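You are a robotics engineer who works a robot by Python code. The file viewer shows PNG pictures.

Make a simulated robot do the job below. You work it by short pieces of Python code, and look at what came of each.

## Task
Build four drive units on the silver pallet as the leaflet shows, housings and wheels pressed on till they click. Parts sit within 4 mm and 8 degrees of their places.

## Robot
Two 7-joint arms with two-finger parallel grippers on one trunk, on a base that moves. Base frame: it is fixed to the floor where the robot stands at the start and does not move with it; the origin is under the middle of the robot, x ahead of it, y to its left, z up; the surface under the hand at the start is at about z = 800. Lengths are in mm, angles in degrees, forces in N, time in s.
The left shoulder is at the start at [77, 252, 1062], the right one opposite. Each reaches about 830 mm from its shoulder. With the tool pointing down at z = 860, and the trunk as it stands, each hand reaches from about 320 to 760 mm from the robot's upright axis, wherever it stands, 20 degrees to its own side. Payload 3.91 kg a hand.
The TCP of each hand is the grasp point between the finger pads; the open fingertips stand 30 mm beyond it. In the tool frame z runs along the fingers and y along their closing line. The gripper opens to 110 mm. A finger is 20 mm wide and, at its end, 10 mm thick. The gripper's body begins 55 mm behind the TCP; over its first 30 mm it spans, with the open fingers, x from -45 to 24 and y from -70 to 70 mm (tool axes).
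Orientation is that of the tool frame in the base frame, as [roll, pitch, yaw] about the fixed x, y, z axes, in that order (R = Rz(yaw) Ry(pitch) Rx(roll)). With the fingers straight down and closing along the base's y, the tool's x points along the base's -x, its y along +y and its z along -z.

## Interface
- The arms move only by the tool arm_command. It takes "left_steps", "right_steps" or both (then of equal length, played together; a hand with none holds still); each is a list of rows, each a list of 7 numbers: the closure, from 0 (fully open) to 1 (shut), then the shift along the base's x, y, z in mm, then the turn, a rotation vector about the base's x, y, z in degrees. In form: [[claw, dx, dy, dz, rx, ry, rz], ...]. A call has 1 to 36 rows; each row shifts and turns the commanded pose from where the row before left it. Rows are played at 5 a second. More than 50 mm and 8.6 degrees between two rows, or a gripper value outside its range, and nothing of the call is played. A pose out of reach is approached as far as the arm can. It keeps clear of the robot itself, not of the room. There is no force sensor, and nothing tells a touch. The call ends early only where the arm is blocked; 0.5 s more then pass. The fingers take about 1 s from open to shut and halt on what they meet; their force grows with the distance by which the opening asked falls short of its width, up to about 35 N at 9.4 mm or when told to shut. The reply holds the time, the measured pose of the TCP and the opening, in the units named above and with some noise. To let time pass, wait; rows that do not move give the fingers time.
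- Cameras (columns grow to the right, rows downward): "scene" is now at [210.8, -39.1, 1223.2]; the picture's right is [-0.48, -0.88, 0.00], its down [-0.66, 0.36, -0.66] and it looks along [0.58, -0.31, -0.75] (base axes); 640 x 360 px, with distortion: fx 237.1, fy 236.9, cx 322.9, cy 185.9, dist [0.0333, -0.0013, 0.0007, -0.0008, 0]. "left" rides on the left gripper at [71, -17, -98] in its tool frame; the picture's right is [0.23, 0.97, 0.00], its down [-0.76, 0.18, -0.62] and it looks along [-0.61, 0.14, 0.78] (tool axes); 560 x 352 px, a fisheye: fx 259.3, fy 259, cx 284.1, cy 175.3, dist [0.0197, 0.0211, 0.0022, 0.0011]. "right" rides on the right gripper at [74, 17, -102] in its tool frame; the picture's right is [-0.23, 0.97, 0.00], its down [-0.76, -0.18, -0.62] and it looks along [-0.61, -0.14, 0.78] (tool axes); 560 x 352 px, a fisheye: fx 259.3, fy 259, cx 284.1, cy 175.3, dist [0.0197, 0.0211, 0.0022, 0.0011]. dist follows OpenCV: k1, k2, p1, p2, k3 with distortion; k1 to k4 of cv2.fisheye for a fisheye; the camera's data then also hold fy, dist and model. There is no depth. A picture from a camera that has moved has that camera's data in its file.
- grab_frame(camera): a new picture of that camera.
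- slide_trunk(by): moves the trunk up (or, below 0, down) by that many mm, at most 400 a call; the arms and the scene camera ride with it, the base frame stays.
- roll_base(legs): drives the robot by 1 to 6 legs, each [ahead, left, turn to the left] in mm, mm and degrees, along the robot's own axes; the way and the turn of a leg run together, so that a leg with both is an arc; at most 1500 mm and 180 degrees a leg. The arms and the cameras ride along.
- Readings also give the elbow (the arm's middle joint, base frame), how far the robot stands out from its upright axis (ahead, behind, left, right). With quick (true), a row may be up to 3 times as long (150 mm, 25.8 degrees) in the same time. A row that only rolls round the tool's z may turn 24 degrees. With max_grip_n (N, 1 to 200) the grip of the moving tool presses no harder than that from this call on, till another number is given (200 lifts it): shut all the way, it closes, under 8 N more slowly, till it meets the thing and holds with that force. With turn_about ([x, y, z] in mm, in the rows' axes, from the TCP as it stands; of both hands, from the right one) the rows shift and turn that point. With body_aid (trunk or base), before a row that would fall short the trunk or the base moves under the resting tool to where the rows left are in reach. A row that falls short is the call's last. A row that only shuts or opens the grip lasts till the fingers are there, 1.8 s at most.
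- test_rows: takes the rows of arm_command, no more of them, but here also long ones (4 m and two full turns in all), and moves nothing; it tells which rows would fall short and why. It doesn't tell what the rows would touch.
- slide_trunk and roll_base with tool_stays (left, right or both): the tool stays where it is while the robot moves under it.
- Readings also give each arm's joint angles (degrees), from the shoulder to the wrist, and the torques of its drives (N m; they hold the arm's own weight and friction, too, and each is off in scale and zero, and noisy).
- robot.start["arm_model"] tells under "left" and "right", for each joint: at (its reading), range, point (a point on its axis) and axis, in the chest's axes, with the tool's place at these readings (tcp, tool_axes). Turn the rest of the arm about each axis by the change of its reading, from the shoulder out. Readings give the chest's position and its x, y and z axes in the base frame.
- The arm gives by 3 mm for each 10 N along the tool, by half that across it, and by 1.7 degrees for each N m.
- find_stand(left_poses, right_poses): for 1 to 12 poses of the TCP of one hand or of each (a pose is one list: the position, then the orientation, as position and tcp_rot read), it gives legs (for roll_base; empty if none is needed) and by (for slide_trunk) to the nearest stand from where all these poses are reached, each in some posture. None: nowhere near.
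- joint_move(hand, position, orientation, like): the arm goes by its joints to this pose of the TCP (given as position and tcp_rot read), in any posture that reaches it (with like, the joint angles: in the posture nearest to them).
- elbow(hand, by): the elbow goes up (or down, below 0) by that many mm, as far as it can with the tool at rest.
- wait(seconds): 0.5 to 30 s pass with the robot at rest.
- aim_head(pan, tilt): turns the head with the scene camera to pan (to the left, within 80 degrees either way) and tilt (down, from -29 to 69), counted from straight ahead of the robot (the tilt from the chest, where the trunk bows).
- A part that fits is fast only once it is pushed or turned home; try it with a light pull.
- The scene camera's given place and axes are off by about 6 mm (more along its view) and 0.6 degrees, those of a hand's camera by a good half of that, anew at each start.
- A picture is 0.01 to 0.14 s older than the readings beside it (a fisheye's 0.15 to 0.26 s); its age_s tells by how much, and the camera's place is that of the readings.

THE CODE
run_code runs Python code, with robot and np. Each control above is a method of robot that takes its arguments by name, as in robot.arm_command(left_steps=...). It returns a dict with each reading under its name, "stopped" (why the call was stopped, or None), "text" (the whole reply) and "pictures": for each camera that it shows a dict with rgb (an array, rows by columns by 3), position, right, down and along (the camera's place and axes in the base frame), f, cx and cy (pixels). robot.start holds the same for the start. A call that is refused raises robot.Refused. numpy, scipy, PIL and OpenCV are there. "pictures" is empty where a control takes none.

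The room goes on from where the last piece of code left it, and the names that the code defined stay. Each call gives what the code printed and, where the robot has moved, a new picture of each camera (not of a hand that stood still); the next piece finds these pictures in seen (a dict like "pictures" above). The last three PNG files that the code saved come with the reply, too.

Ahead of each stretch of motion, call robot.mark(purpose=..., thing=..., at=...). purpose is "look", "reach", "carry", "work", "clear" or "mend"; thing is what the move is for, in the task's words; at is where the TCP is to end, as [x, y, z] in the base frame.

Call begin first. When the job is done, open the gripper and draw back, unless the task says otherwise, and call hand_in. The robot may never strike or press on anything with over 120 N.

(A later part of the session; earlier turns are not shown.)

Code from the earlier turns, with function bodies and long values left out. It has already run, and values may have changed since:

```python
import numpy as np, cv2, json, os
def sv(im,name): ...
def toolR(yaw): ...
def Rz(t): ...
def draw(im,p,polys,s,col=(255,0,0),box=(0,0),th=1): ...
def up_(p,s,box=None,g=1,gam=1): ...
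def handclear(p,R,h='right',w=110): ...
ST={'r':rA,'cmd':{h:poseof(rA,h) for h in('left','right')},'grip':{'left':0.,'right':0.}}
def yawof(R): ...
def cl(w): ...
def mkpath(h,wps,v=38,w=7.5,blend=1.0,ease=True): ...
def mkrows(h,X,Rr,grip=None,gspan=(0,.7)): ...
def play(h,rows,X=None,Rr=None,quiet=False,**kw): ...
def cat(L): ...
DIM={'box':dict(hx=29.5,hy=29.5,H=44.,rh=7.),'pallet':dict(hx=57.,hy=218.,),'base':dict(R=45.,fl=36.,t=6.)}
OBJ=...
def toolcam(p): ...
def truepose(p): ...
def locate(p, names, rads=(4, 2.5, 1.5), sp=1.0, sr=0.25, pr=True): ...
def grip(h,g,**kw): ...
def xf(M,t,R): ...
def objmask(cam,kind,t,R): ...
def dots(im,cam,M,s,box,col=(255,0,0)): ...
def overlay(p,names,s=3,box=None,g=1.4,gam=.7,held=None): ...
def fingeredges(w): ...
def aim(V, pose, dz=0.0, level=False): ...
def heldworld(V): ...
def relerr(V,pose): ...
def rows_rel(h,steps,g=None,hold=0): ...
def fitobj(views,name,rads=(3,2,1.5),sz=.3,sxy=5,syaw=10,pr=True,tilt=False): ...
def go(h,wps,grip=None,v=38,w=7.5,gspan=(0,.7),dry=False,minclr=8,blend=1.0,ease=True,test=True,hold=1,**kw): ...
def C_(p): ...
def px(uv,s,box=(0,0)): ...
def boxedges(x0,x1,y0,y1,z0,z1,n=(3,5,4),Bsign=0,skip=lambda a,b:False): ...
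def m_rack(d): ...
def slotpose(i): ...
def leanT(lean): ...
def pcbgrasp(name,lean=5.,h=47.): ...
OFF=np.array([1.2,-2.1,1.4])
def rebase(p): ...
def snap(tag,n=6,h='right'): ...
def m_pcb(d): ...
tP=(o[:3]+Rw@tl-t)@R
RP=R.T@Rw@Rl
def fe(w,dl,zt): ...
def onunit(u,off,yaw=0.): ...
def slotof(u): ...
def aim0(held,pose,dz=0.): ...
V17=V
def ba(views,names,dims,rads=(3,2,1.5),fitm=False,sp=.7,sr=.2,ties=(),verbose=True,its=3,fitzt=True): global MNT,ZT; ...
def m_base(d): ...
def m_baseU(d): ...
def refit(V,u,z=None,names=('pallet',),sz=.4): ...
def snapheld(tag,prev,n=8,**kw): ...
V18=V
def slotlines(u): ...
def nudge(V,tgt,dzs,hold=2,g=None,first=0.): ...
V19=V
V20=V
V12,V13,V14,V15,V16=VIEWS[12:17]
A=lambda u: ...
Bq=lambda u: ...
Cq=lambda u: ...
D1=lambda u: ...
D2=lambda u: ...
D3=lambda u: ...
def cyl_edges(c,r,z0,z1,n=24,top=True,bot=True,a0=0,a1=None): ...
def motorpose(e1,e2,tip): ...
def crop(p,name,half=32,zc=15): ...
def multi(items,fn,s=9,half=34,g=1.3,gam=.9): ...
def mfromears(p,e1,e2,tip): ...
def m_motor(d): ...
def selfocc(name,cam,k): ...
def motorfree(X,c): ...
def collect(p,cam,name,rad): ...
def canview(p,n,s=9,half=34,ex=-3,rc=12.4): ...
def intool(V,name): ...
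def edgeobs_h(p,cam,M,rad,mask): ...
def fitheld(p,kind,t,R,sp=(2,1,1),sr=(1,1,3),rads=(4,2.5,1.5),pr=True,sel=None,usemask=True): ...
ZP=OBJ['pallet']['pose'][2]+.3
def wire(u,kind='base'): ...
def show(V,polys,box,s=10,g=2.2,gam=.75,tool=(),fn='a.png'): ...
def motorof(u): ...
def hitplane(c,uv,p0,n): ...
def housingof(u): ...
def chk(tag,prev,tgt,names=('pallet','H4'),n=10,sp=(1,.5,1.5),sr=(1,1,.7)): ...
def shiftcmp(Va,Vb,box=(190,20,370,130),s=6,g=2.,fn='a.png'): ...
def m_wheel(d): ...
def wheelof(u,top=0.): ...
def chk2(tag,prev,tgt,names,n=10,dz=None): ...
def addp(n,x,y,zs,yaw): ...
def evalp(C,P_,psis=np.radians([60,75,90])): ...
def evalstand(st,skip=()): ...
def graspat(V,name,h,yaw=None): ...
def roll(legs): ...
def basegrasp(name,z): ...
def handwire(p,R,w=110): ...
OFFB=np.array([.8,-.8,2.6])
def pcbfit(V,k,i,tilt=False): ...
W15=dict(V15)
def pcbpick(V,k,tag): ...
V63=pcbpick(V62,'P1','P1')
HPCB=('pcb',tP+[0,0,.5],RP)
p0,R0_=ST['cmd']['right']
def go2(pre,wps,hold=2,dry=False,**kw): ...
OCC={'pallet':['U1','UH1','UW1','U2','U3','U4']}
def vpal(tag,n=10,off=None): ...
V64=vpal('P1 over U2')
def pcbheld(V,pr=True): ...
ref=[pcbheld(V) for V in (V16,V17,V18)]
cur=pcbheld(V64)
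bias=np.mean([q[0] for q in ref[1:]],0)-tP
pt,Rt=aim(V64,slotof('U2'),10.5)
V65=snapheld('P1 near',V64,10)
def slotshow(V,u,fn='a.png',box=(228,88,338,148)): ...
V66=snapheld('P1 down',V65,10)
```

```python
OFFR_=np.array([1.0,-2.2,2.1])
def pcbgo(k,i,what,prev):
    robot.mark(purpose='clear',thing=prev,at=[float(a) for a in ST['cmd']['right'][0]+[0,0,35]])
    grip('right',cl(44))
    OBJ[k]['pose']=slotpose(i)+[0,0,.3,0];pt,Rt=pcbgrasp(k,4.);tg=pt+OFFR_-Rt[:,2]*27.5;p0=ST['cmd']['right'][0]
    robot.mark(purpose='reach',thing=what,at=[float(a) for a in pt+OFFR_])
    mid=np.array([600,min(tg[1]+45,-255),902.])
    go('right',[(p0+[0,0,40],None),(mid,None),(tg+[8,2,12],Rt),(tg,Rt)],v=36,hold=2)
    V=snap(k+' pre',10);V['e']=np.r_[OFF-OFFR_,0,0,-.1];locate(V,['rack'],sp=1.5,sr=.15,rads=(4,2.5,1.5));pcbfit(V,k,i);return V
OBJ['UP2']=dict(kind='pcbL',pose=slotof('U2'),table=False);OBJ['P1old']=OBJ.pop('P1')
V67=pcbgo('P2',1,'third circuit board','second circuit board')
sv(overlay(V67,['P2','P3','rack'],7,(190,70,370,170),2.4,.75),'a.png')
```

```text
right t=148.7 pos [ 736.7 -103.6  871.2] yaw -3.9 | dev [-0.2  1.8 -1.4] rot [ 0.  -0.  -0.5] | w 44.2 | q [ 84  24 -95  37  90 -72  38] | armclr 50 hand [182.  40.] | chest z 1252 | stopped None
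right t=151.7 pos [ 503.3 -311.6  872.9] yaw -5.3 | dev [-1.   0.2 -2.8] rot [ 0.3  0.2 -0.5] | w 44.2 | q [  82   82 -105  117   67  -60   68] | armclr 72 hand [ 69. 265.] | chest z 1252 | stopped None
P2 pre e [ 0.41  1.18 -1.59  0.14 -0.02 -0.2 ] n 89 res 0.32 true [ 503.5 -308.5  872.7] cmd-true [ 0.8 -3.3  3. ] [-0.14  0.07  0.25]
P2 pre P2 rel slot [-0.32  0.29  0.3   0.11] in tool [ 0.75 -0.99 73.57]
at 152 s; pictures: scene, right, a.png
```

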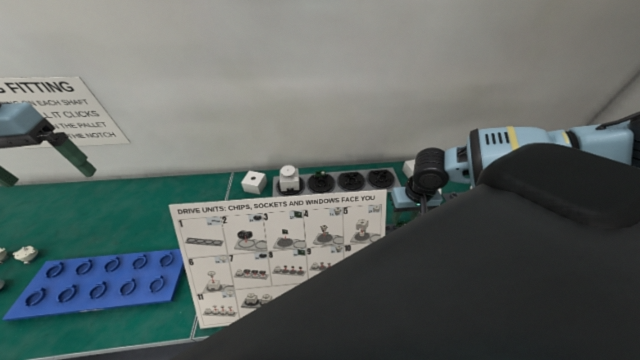

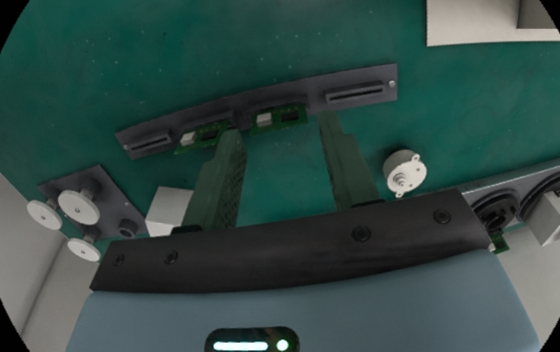

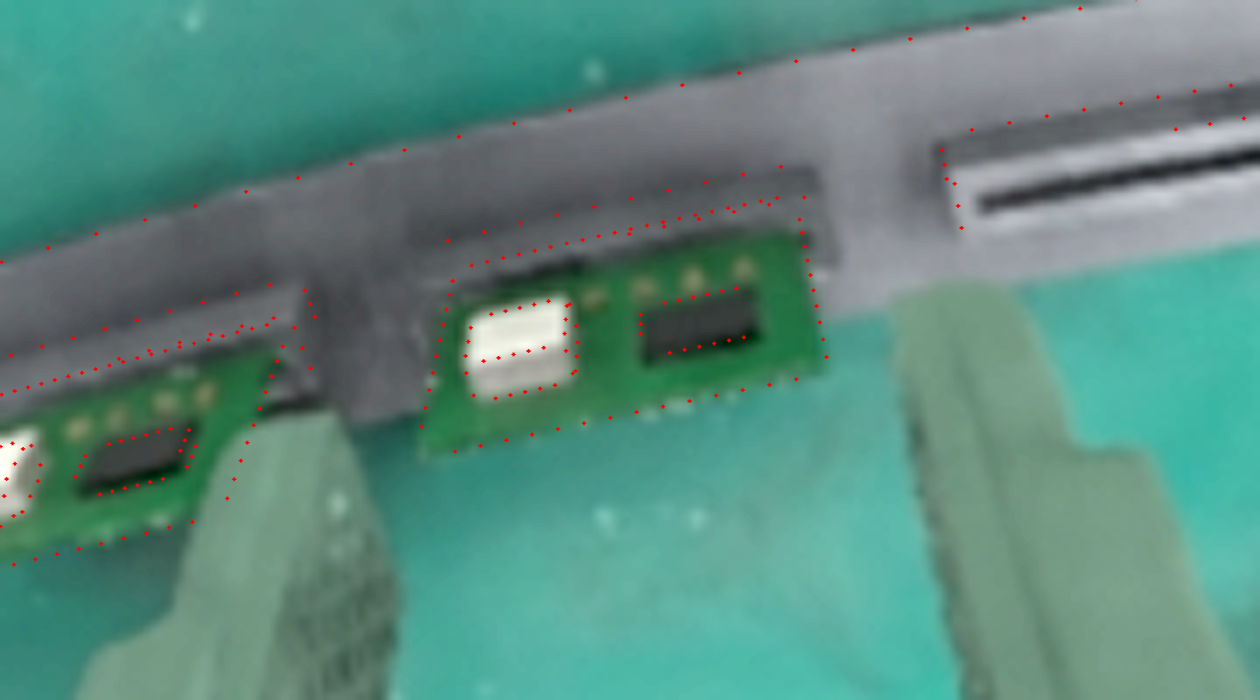

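```python
OFFP=np.array([2.2,-2.6,2.6])
def pcbcarry(k,u,what,names):
    tgt=slotof(u);pt,Rt=aim0(('pcb',tP+[.2,0,.2],RP),tgt,12.5);pt=pt-OFF+OFFP;Rt=toolR(yawof(Rt)+.4);p0,R0_=ST['cmd']['right']
    robot.mark(purpose='carry',thing=what,at=[float(a) for a in pt-[0,0,12.5]])
    go2([-R0_[:,2]*4,-R0_[:,2]*7],[(p0-R0_[:,2]*26,None),(p0+[25,3,48],None),((p0+pt)/2*[1,1,0]+[0,0,903],Rt),(pt+[-5,-2,15],Rt),(pt,Rt)],v=32)
    V=vpal(k+' over '+u,off=OFFP);t,R=pcbheld(V);V['held']=('pcb',t-bias,RP);V['hm']=objmask(toolcam(V),*V['held'])
    locate(V,names,sp=2,sr=.2,rads=(5,3,2,1.5));OBJ[u]['pose'][2]=ZP;fitobj([V],u,sz=.05,rads=(2.5,1.5,1.2));relerr(V,slotof(u));return V
V68=pcbpick(V67,'P2','P2');print(ST['r']['right_grip_width'])
assert 33<ST['r']['right_grip_width']<37
V69=pcbcarry('P2','U3','third circuit board',['pallet','UH1','H2'])
sv(np.vstack([slotshow(V65,'U2'),slotshow(V69,'U3')]),'a.png')
sv(overlay(V69,['U3'],6,(190,0,360,150),2.4,.75),'b.png')
```

```text
right t=154.1 pos [ 505.8 -313.4  849.1] yaw -5.2 | dev [ 0.2 -0.5  0. ] rot [ 0.2  0.2 -0.4] | w 35.2 | q [  79   79 -106  113   65  -57   68] | armclr 76 hand [ 73. 262.] | chest z 1252 | stopped None
P2 held e [ 0.84  0.78 -0.99  0.12 -0.02 -0.16] n 83 res 0.35 true [ 505.2 -310.   846.7] cmd-true [ 0.4 -2.9  2.4] [-0.12  0.07  0.21]
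35.2
rows 13 clear [62. 39.] every row is in reach
right t=157.4 pos [ 728.6 -209.3  883.6] yaw -3.7 | dev [-0.2  1.8 -1.1] rot [-0.1  0.  -0.4] | w 35.2 | q [ 87  41 -98  54  91 -70  37] | armclr 115 hand [178.  40.] | chest z 1250 | stopped None
held pcb [ 0.51  0.24 47.07] rot [-0.21 -0.81  0.22] d [ 0.9   0.24  0.38  0.39 -0.94 -0.04] sd [0.23 0.18 0.45 0.39 0.24 0.35] n 99 res 0.41
P2 over U3 e [-0.01  1.45 -0.5  -0.34 -0.1  -0.23] n 215 res 0.29 true [ 727.5 -207.5  882.8] cmd-true [ 1.2 -3.6  1.9] [0.34 0.15 0.28]
U3 [ 707.32 -207.96  811.7    -3.58] moved [-0.31 -0.66  0.01 -0.04] tilt [0. 0.] n 62 res 0.38
part - place: d [ 0.24  1.63 12.76] rot [-0.15 -0.05  0.16]
at 157 s; pictures: scene, right, a.png, b.png
```

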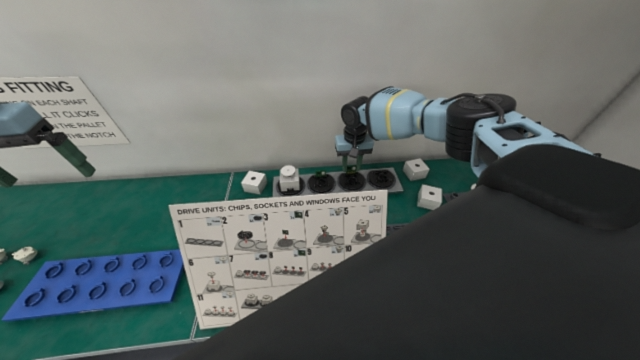

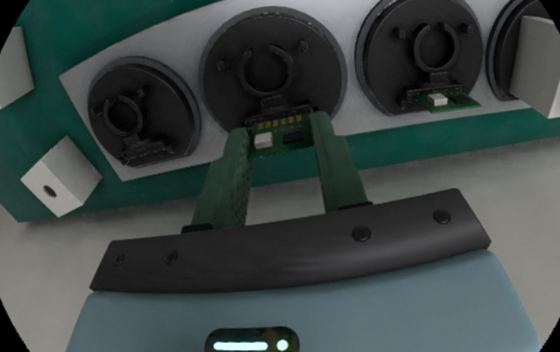

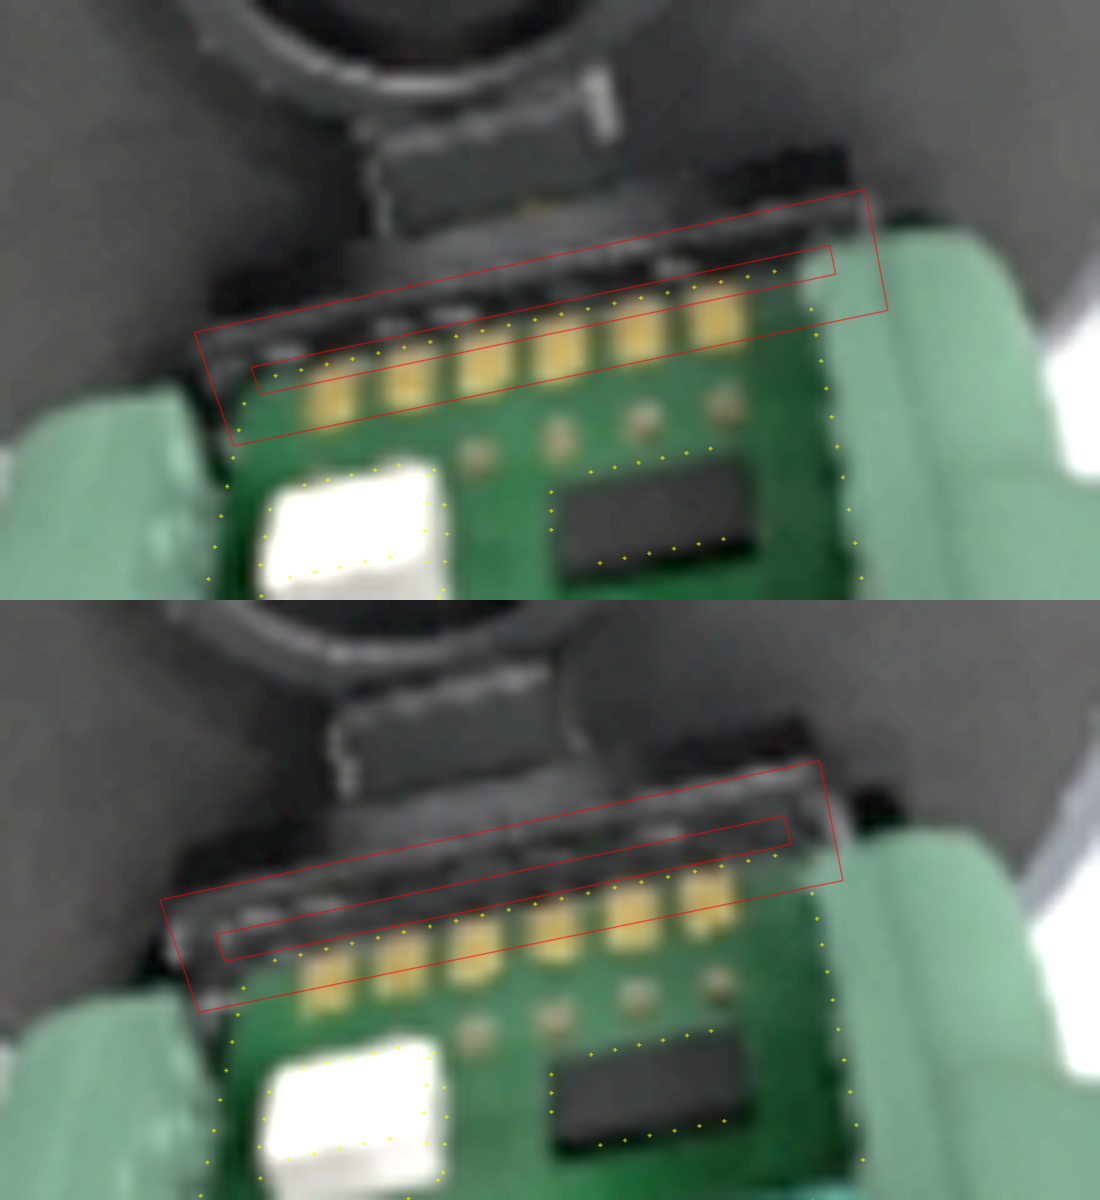

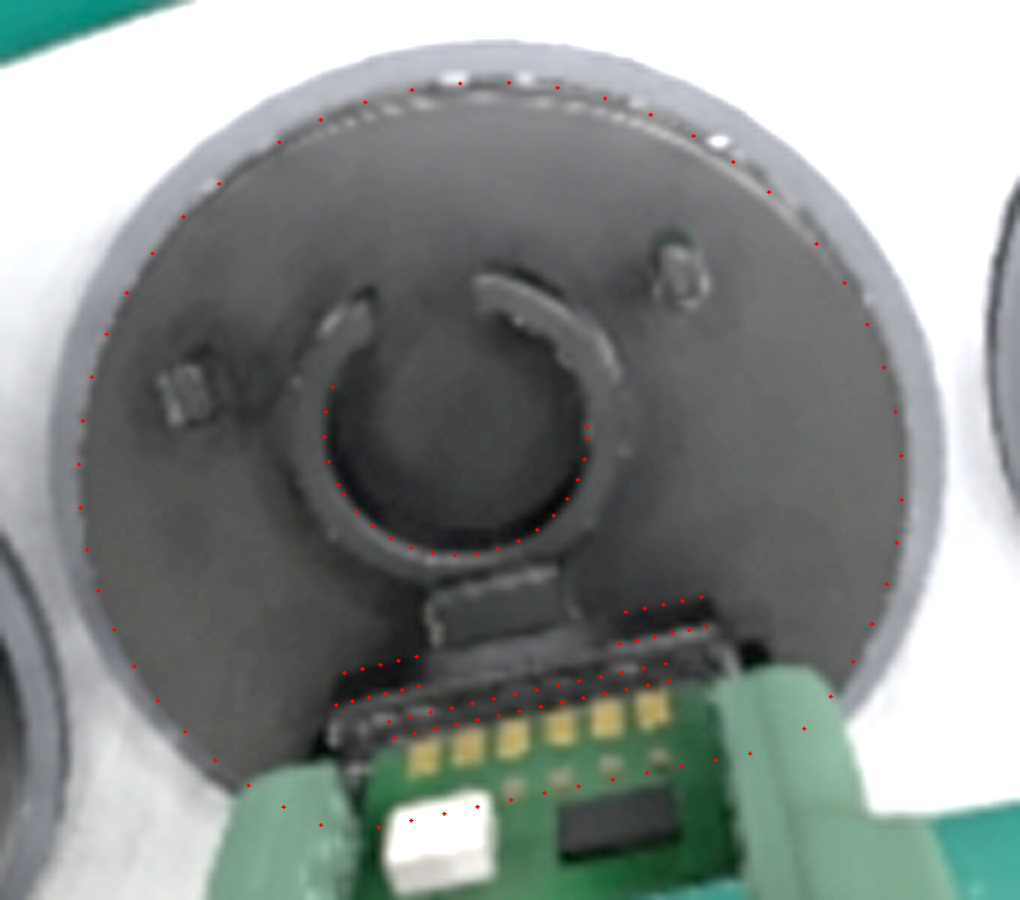

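```python
def pcbinsert(V,u,names):
    d,_=relerr(V,slotof(u));dw=Rz(np.radians(OBJ[u]['pose'][3]))@d
    if np.hypot(d[0],d[1])>.8:
        play('right',rows_rel('right',[(-dw[0]*.85,-dw[1]*.85,-(d[2]-9.9))],hold=2))
        V=snapheld(u+' pcb near',V,10);locate(V,names,sp=2,sr=.2);fitobj([V],u,sz=.05,rads=(2,1.5,1.2));d,_=relerr(V,slotof(u));dw=Rz(np.radians(OBJ[u]['pose'][3]))@d
        assert np.hypot(d[0],d[1])<1.3
    z=d[2]+.9
    play('right',rows_rel('right',[(-dw[0]*.8,-dw[1]*.8,-.15*z),(0,0,-.3*z),(0,0,-.3*z),(0,0,-.25*z)],hold=2))
    W=snapheld(u+' pcb down',V,10);locate(W,names,sp=2,sr=.2);relerr(W,slotof(u));return V,W
V70,V71=pcbinsert(V69,'U3',['pallet','UH1','H2'])
sv(np.vstack([slotshow(V66,'U2'),slotshow(V71,'U3')]),'a.png')
```

```text
part - place: d [ 0.24  1.63 12.76] rot [-0.15 -0.05  0.16]
right t=158.1 pos [ 728.2 -211.2  883. ] yaw -3.8 | dev [-0.3  1.2  1.2] rot [-0.  -0.1 -0.5] | w 35.2 | q [ 86  41 -98  54  91 -70  37] | armclr 115 hand [178.  40.] | chest z 1250 | stopped None
U3 pcb near e [ 0.32  1.37  0.28 -0.22 -0.13 -0.25] n 214 res 0.30 true [ 727.6 -209.   880.7] cmd-true [ 0.9 -3.5  1.1] [0.22 0.18 0.3 ]
U3 [ 707.29 -207.81  811.71   -3.56] moved [-0.04  0.15  0.01  0.02] tilt [0. 0.] n 61 res 0.33
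part - place: d [ 0.43  0.14 10.67] rot [-0.02 -0.07  0.12]
right t=159.5 pos [ 728.4 -211.4  878.9] yaw -3.7 | dev [0.3 1.1 8.7] rot [-0.1 -0.4 -0.4] | w 35.2 | q [ 86  41 -97  53  91 -70  36] | armclr 111 hand [180.  41.] | chest z 1251 | stopped None
U3 pcb down e [ 0.73  0.84 -0.9   0.01  0.07 -0.22] n 72 res 0.55 true [ 727.6 -209.6  867.9] cmd-true [ 0.5 -2.9  2.3] [-0.01 -0.02  0.27]
part - place: d [ 0.36 -0.3  -2.07] rot [0.19 0.15 0.14]
at 160 s; pictures: scene, right, a.png
```

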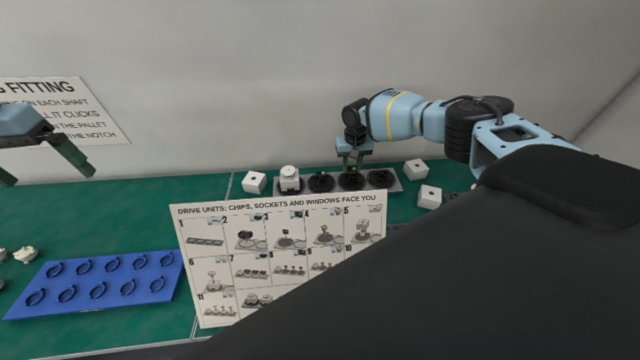

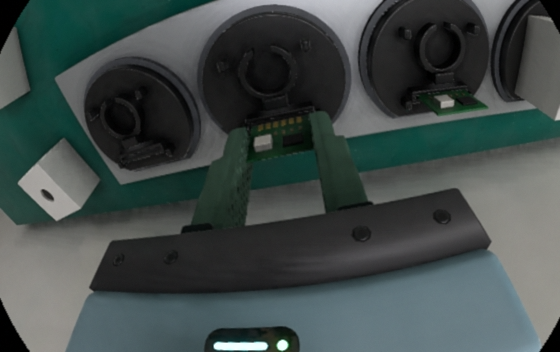

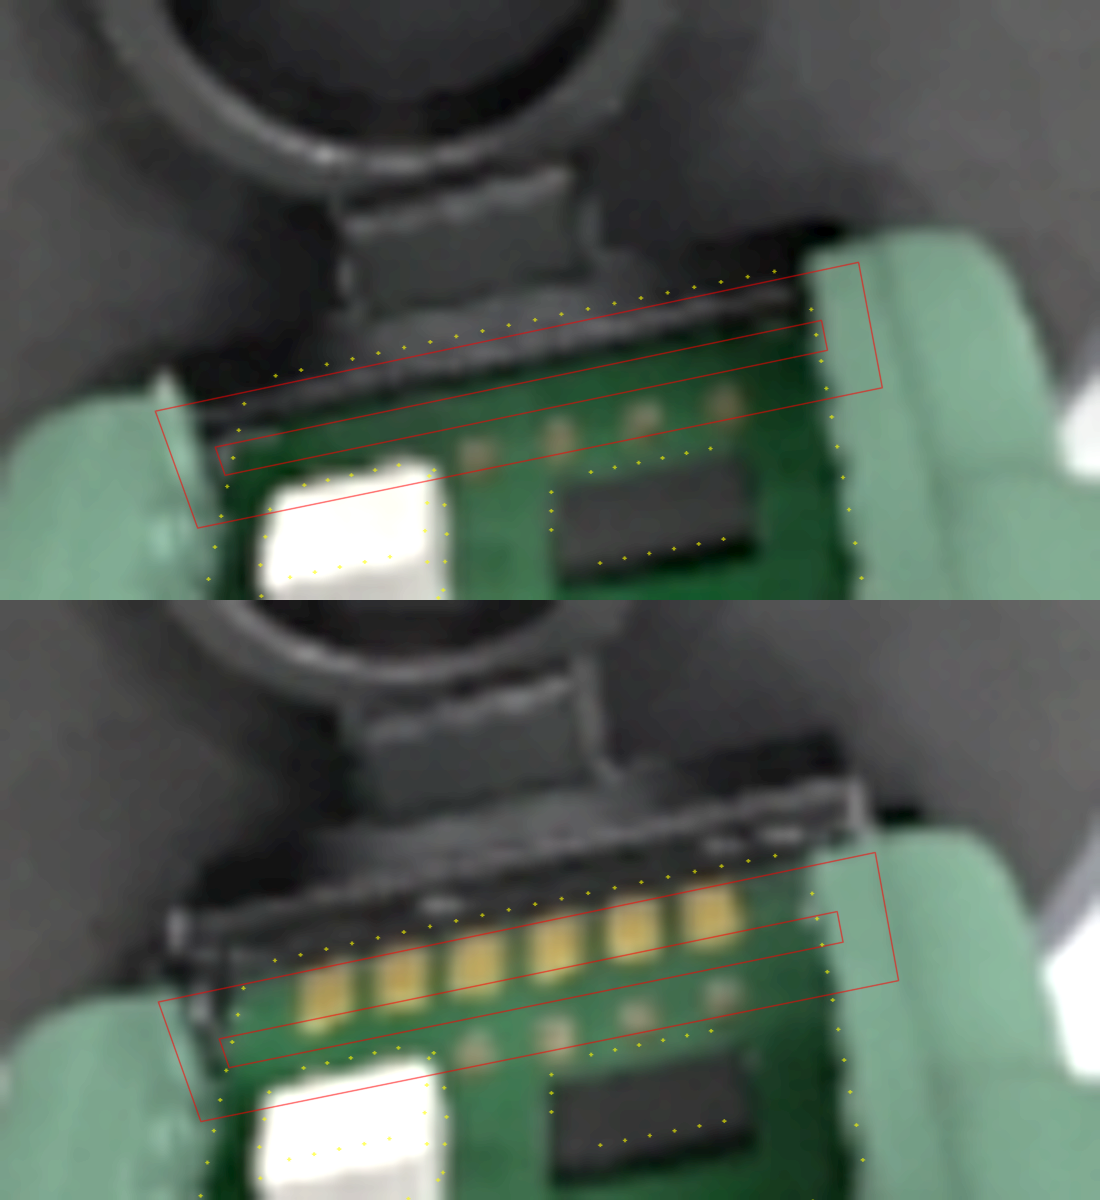

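```python
V71['e']=V70['e']+[0,0,8,0,0,0];locate(V71,['pallet','UH1','H2'],sp=3,sr=.3,rads=(5,3,2,1.5))
u3=OBJ['U3']['pose'].copy();fitobj([V71],'U3',sz=.05,rads=(2,1.5,1.2))
for V in (V69,V70,V71):
    W=dict(V);t,R=fitheld(W,'pcb',tP+[0,0,.3],RP,sp=(1.5,.5,2),sr=(1,3,.7),usemask=False,rads=(3.5,2.5,1.5,1.2));relerr(W,slotof('U3'))
V71['held']=W['held']
box=(228,92,338,148)
sv(np.vstack([up_(V70,10,box,3,.8),up_(V71,10,box,3,.8)]),'a.png')
sv(np.vstack([slotshow(V70,'U3'),slotshow(V71,'U3')]),'b.png')
sv(np.vstack([up_(V18,10,box,2.6,.8),up_(V19,10,box,2.6,.8)]),'c.png')
```

```text
U3 pcb down e [ 1.11  1.32  8.74 -0.23 -0.35 -0.38] n 211 res 0.29 true [ 728.  -209.1  877.6] cmd-true [ 0.1 -3.4 -7.3] [0.23 0.4  0.43]
U3 [ 707.34 -207.91  811.72   -3.56] moved [ 0.06 -0.09  0.   -0.  ] tilt [0. 0.] n 55 res 0.35
held pcb [ 0.57  0.21 46.96] rot [-0.33 -0.83  0.15] d [ 0.96  0.21  0.27  0.51 -0.95  0.04] sd [0.3  0.19 0.61 0.43 0.27 0.35] n 99 res 0.43
part - place: d [ 0.55  1.57 12.43] rot [-0.67 -1.    0.1 ]
held pcb [-0.25  0.11 48.4 ] rot [ 0.31 -0.78  0.37] d [ 0.14  0.11  1.72 -0.13 -0.9  -0.18] sd [0.32 0.21 0.65 0.46 0.27 0.36] n 93 res 0.34
part - place: d [1.53 0.13 8.9 ] rot [ 0.1  -0.97  0.3 ]
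held pcb [ 0.19 -0.09 45.86] rot [-0.17  0.02  0.23] d [ 0.58 -0.09 -0.83  0.36 -0.1  -0.04] sd [0.33 0.24 0.66 0.48 0.27 0.37] n 96 res 0.37
part - place: d [ 1.7  -0.18  8.35] rot [-0.38 -0.39  0.03]
at 160 s; pictures: a.png, b.png, c.png
```

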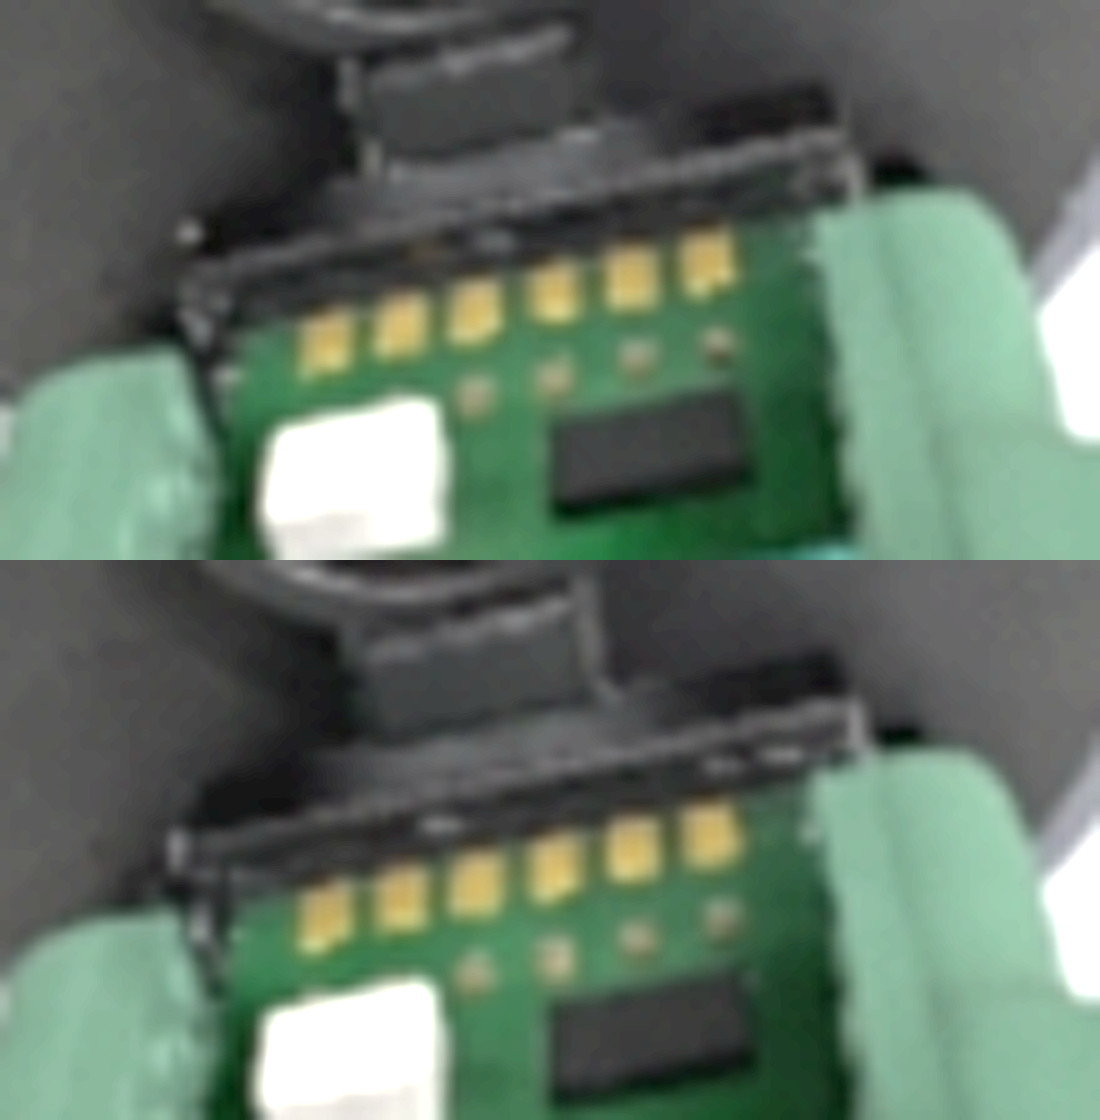

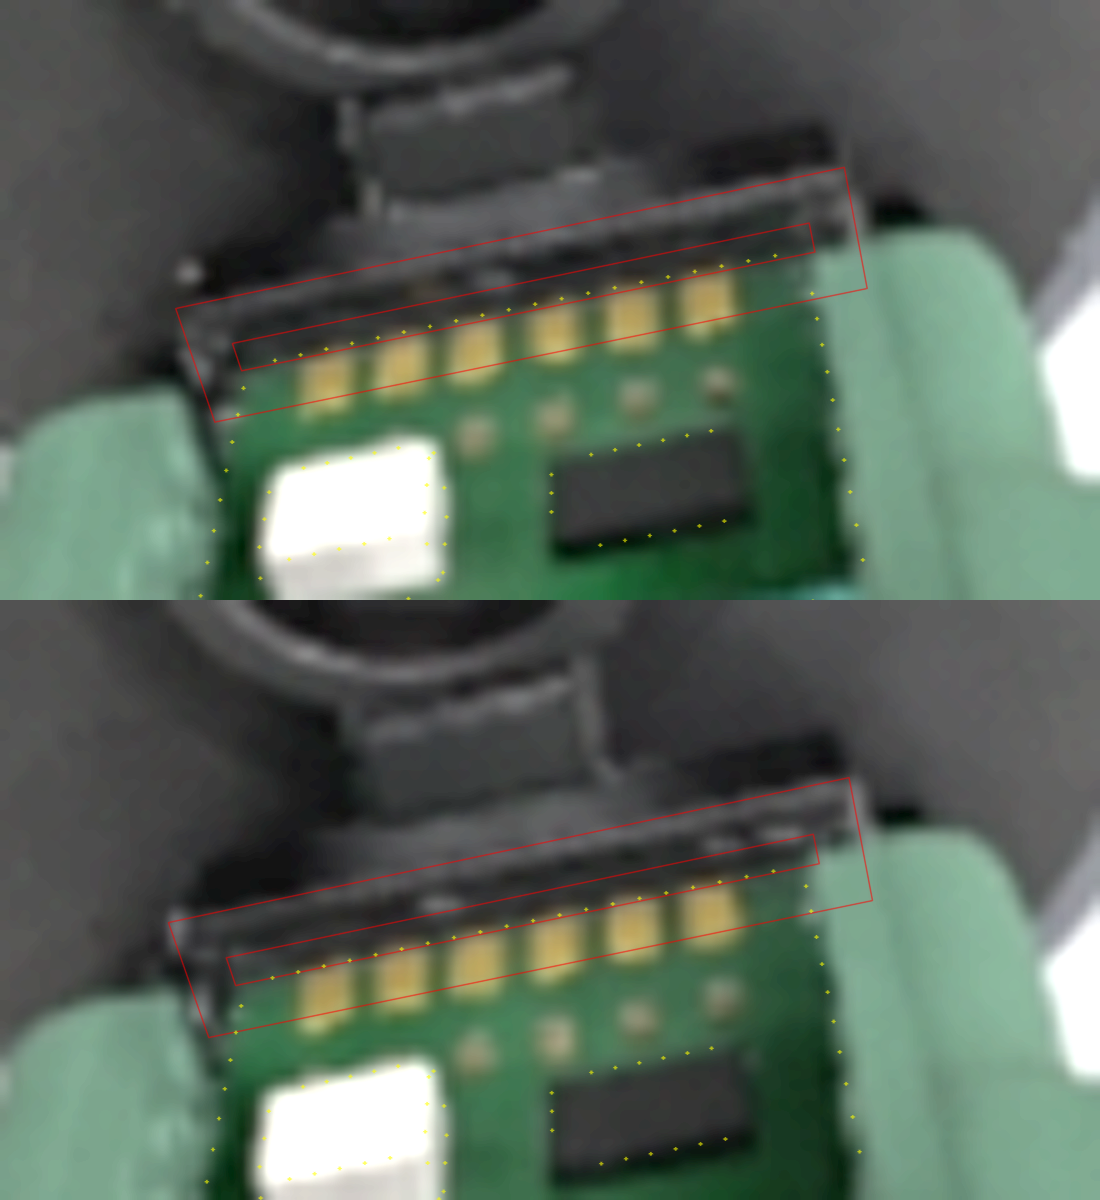

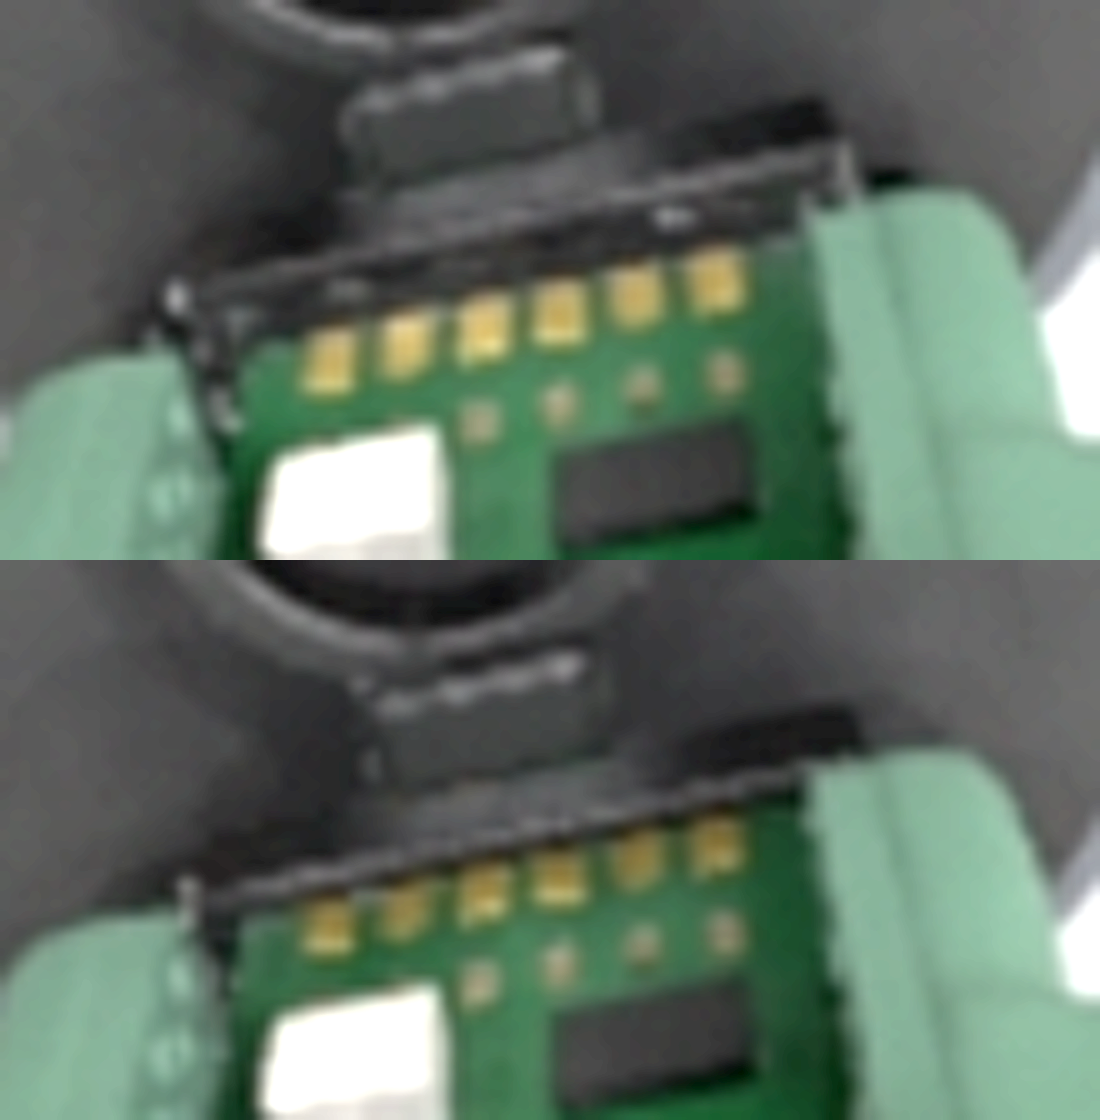

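```python
robot.mark(purpose='mend',thing='third circuit board (stood on the slot wall)',at=[float(a) for a in ST['cmd']['right'][0]+[-1.5,.2,0]])
r=play('right',rows_rel('right',[(0,0,5),(0,0,5),(-1.4,.2,1.2)],hold=2))
V72=snapheld('P2 again',V71,12);V72['e']=V70['e'].copy();locate(V72,['pallet','UH1','H2'],sp=2,sr=.2,rads=(5,3,2,1.5));fitobj([V72],'U3',sz=.05,rads=(2,1.5,1.2))
fitheld(V72,*V71['held'],sp=(1.,.5,.3),sr=(1,2,.7),usemask=False,rads=(2.5,1.5,1.2));relerr(V72,slotof('U3'))
sv(np.vstack([slotshow(V65,'U2'),slotshow(V72,'U3')]),'a.png')
```

```text
right t=161.5 pos [ 727.1 -211.7  880.3] yaw -3.7 | dev [ 0.4  0.6 -1.1] rot [-0.2  0.1 -0.4] | w 35.1 | q [ 86  42 -97  54  91 -70  37] | armclr 115 hand [179.  41.] | chest z 1251 | stopped None
P2 again e [ 0.14  0.69 -0.74 -0.32 -0.13 -0.24] n 213 res 0.28 true [ 725.6 -209.5  879.3] cmd-true [ 1.1 -2.8  2.1] [0.32 0.18 0.29]
U3 [ 707.35 -207.79  811.73   -3.77] moved [ 0.01  0.12  0.02 -0.2 ] tilt [0. 0.] n 67 res 0.33
held pcb [ 0.32 -0.07 45.79] rot [-0.13  0.65  0.06] d [ 0.14  0.02 -0.07 -0.05  0.63  0.17] sd [0.18 0.19 0.27 0.42 0.28 0.37] n 91 res 0.48
part - place: d [-0.94 -0.87 10.12] rot [-0.44  0.46  0.2 ]
at 162 s; pictures: scene, a.png
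```

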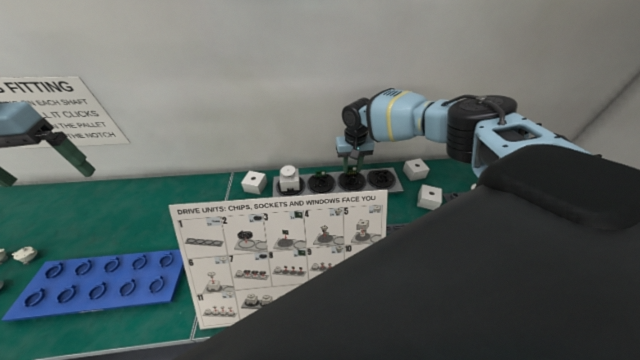

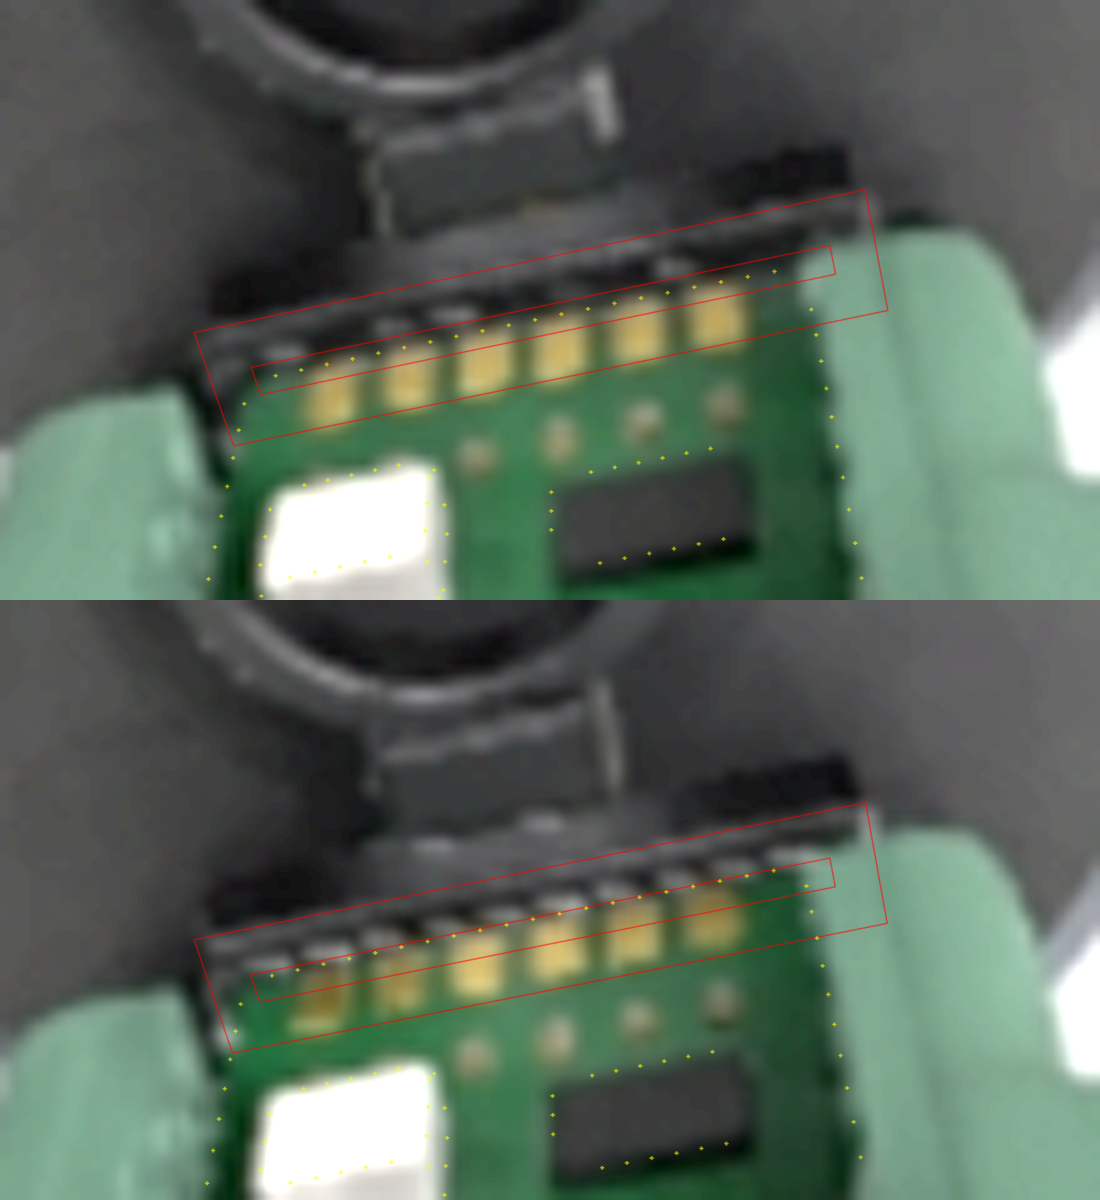

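```python
robot.mark(purpose='carry',thing='third circuit board',at=[float(a) for a in ST['cmd']['right'][0]+[.8,.5,-11]])
r=play('right',rows_rel('right',[(.8,.5,-.5),(0,0,-2.3),(0,0,-2.4)],hold=2))
V73=snapheld('P2 in',V72,12);locate(V73,['pallet','UH1','H2'],sp=2,sr=.2,rads=(4,3,2,1.5));d,_=relerr(V73,slotof('U3'))
ims=[slotshow(V73,'U3')]
if d[2]<6.3:
    r=play('right',rows_rel('right',[(0,0,-2.2),(0,0,-2),(0,0,-(d[2]+.9-4.2))],hold=2))
    V74=snapheld('P2 down',V73,12);locate(V74,['pallet','UH1','H2'],sp=2,sr=.2,rads=(4,3,2,1.5));d,_=relerr(V74,slotof('U3'));ims.append(slotshow(V74,'U3'))
sv(np.vstack(ims),'a.png')
```

```text
right t=162.6 pos [ 727.2 -211.6  874.8] yaw -3.5 | dev [-0.3  0.2 -1.4] rot [-0.1 -0.1 -0.2] | w 35.1 | q [ 86  41 -97  53  91 -70  37] | armclr 112 hand [180.  41.] | chest z 1251 | stopped None
P2 in e [ 0.01  0.59 -2.35 -0.32 -0.07 -0.23] n 208 res 0.24 true [ 726.3 -209.1  872.5] cmd-true [ 1.2 -2.7  3.7] [0.32 0.12 0.28]
part - place: d [-0.35 -0.42  3.32] rot [-0.44  0.52  0.21]
right t=163.7 pos [ 727.2 -211.6  870.4] yaw -3.5 | dev [-0.3  0.2 -1.6] rot [-0.1 -0.1 -0.2] | w 35.1 | q [ 86  40 -99  52  92 -68  36] | armclr 110 hand [182.  41.] | chest z 1252 | stopped None
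P2 down e [ 0.02  0.53 -1.95 -0.31 -0.11 -0.23] n 209 res 0.28 true [ 726.3 -209.2  868.7] cmd-true [ 1.2 -2.6  3.3] [0.31 0.16 0.28]
part - place: d [-0.3  -0.48 -0.5 ] rot [-0.42  0.48  0.21]
at 164 s; pictures: scene, right, a.png
```

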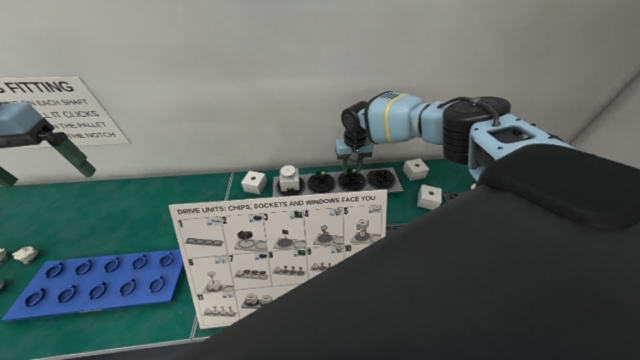

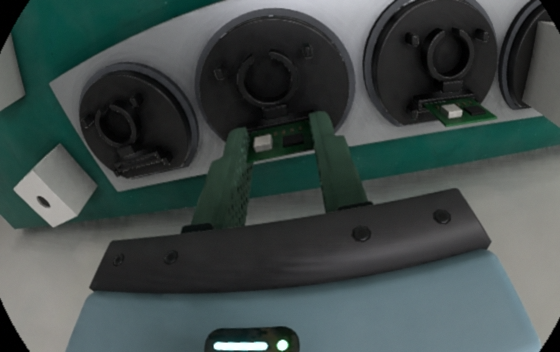

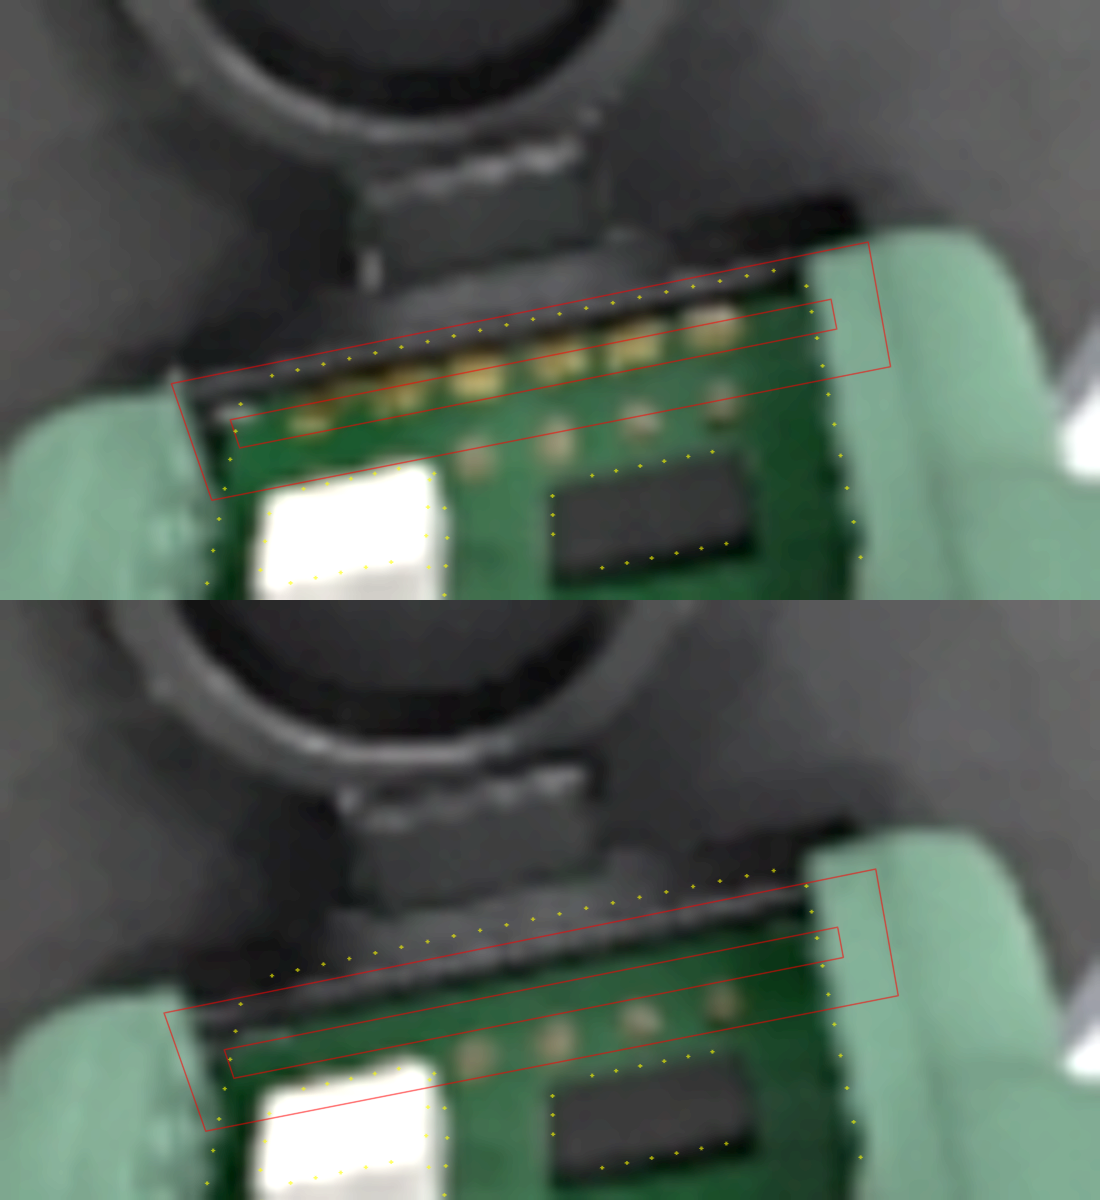

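```python
OBJ['UP3']=dict(kind='pcbL',pose=slotof('U3'),table=False);OBJ['P2old']=OBJ.pop('P2')
OFFR_=np.array([.8,-2.9,2.6])
V75=pcbgo('P3',2,'fourth circuit board','third circuit board')
sv(overlay(V75,['P3','rack'],7,(190,70,370,170),2.4,.75),'a.png')
for V in (W15,V63,V68):
    t,R=truepose(V);print(V['tag'],t.round(2),'height over slot floor',(t[2]-799.3).round(2))
```

```text
right t=164.9 pos [ 727.2 -211.5  870.6] yaw -3.5 | dev [-0.3  0.3 -1.4] rot [-0.1 -0.1 -0.2] | w 44.1 | q [ 86  40 -99  52  92 -68  36] | armclr 111 hand [182.  41.] | chest z 1252 | stopped None
right t=167.8 pos [ 498.2 -365.9  875.1] yaw -5.3 | dev [-1.4  0.6 -1.1] rot [ 0.   0.1 -0.5] | w 44.1 | q [  80   89 -104  115   70  -57   58] | armclr 122 hand [119. 265.] | chest z 1252 | stopped None
P3 pre e [ 0.14  0.61 -0.9  -0.03 -0.01 -0.31] n 111 res 0.27 true [ 498.5 -363.8  873.9] cmd-true [ 1.1 -2.7  2.3] [0.03 0.06 0.36]
P3 pre P3 rel slot [-0.25  0.31  0.3  -0.22] in tool [ 0.41  0.57 74.79]
pcb held [ 496.18 -417.33  844.48] height over slot floor 45.18
P1 held [ 509.84 -256.62  845.93] height over slot floor 46.63
P2 held [ 505.24 -310.03  846.7 ] height over slot floor 47.4
at 168 s; pictures: scene, right, a.png
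```

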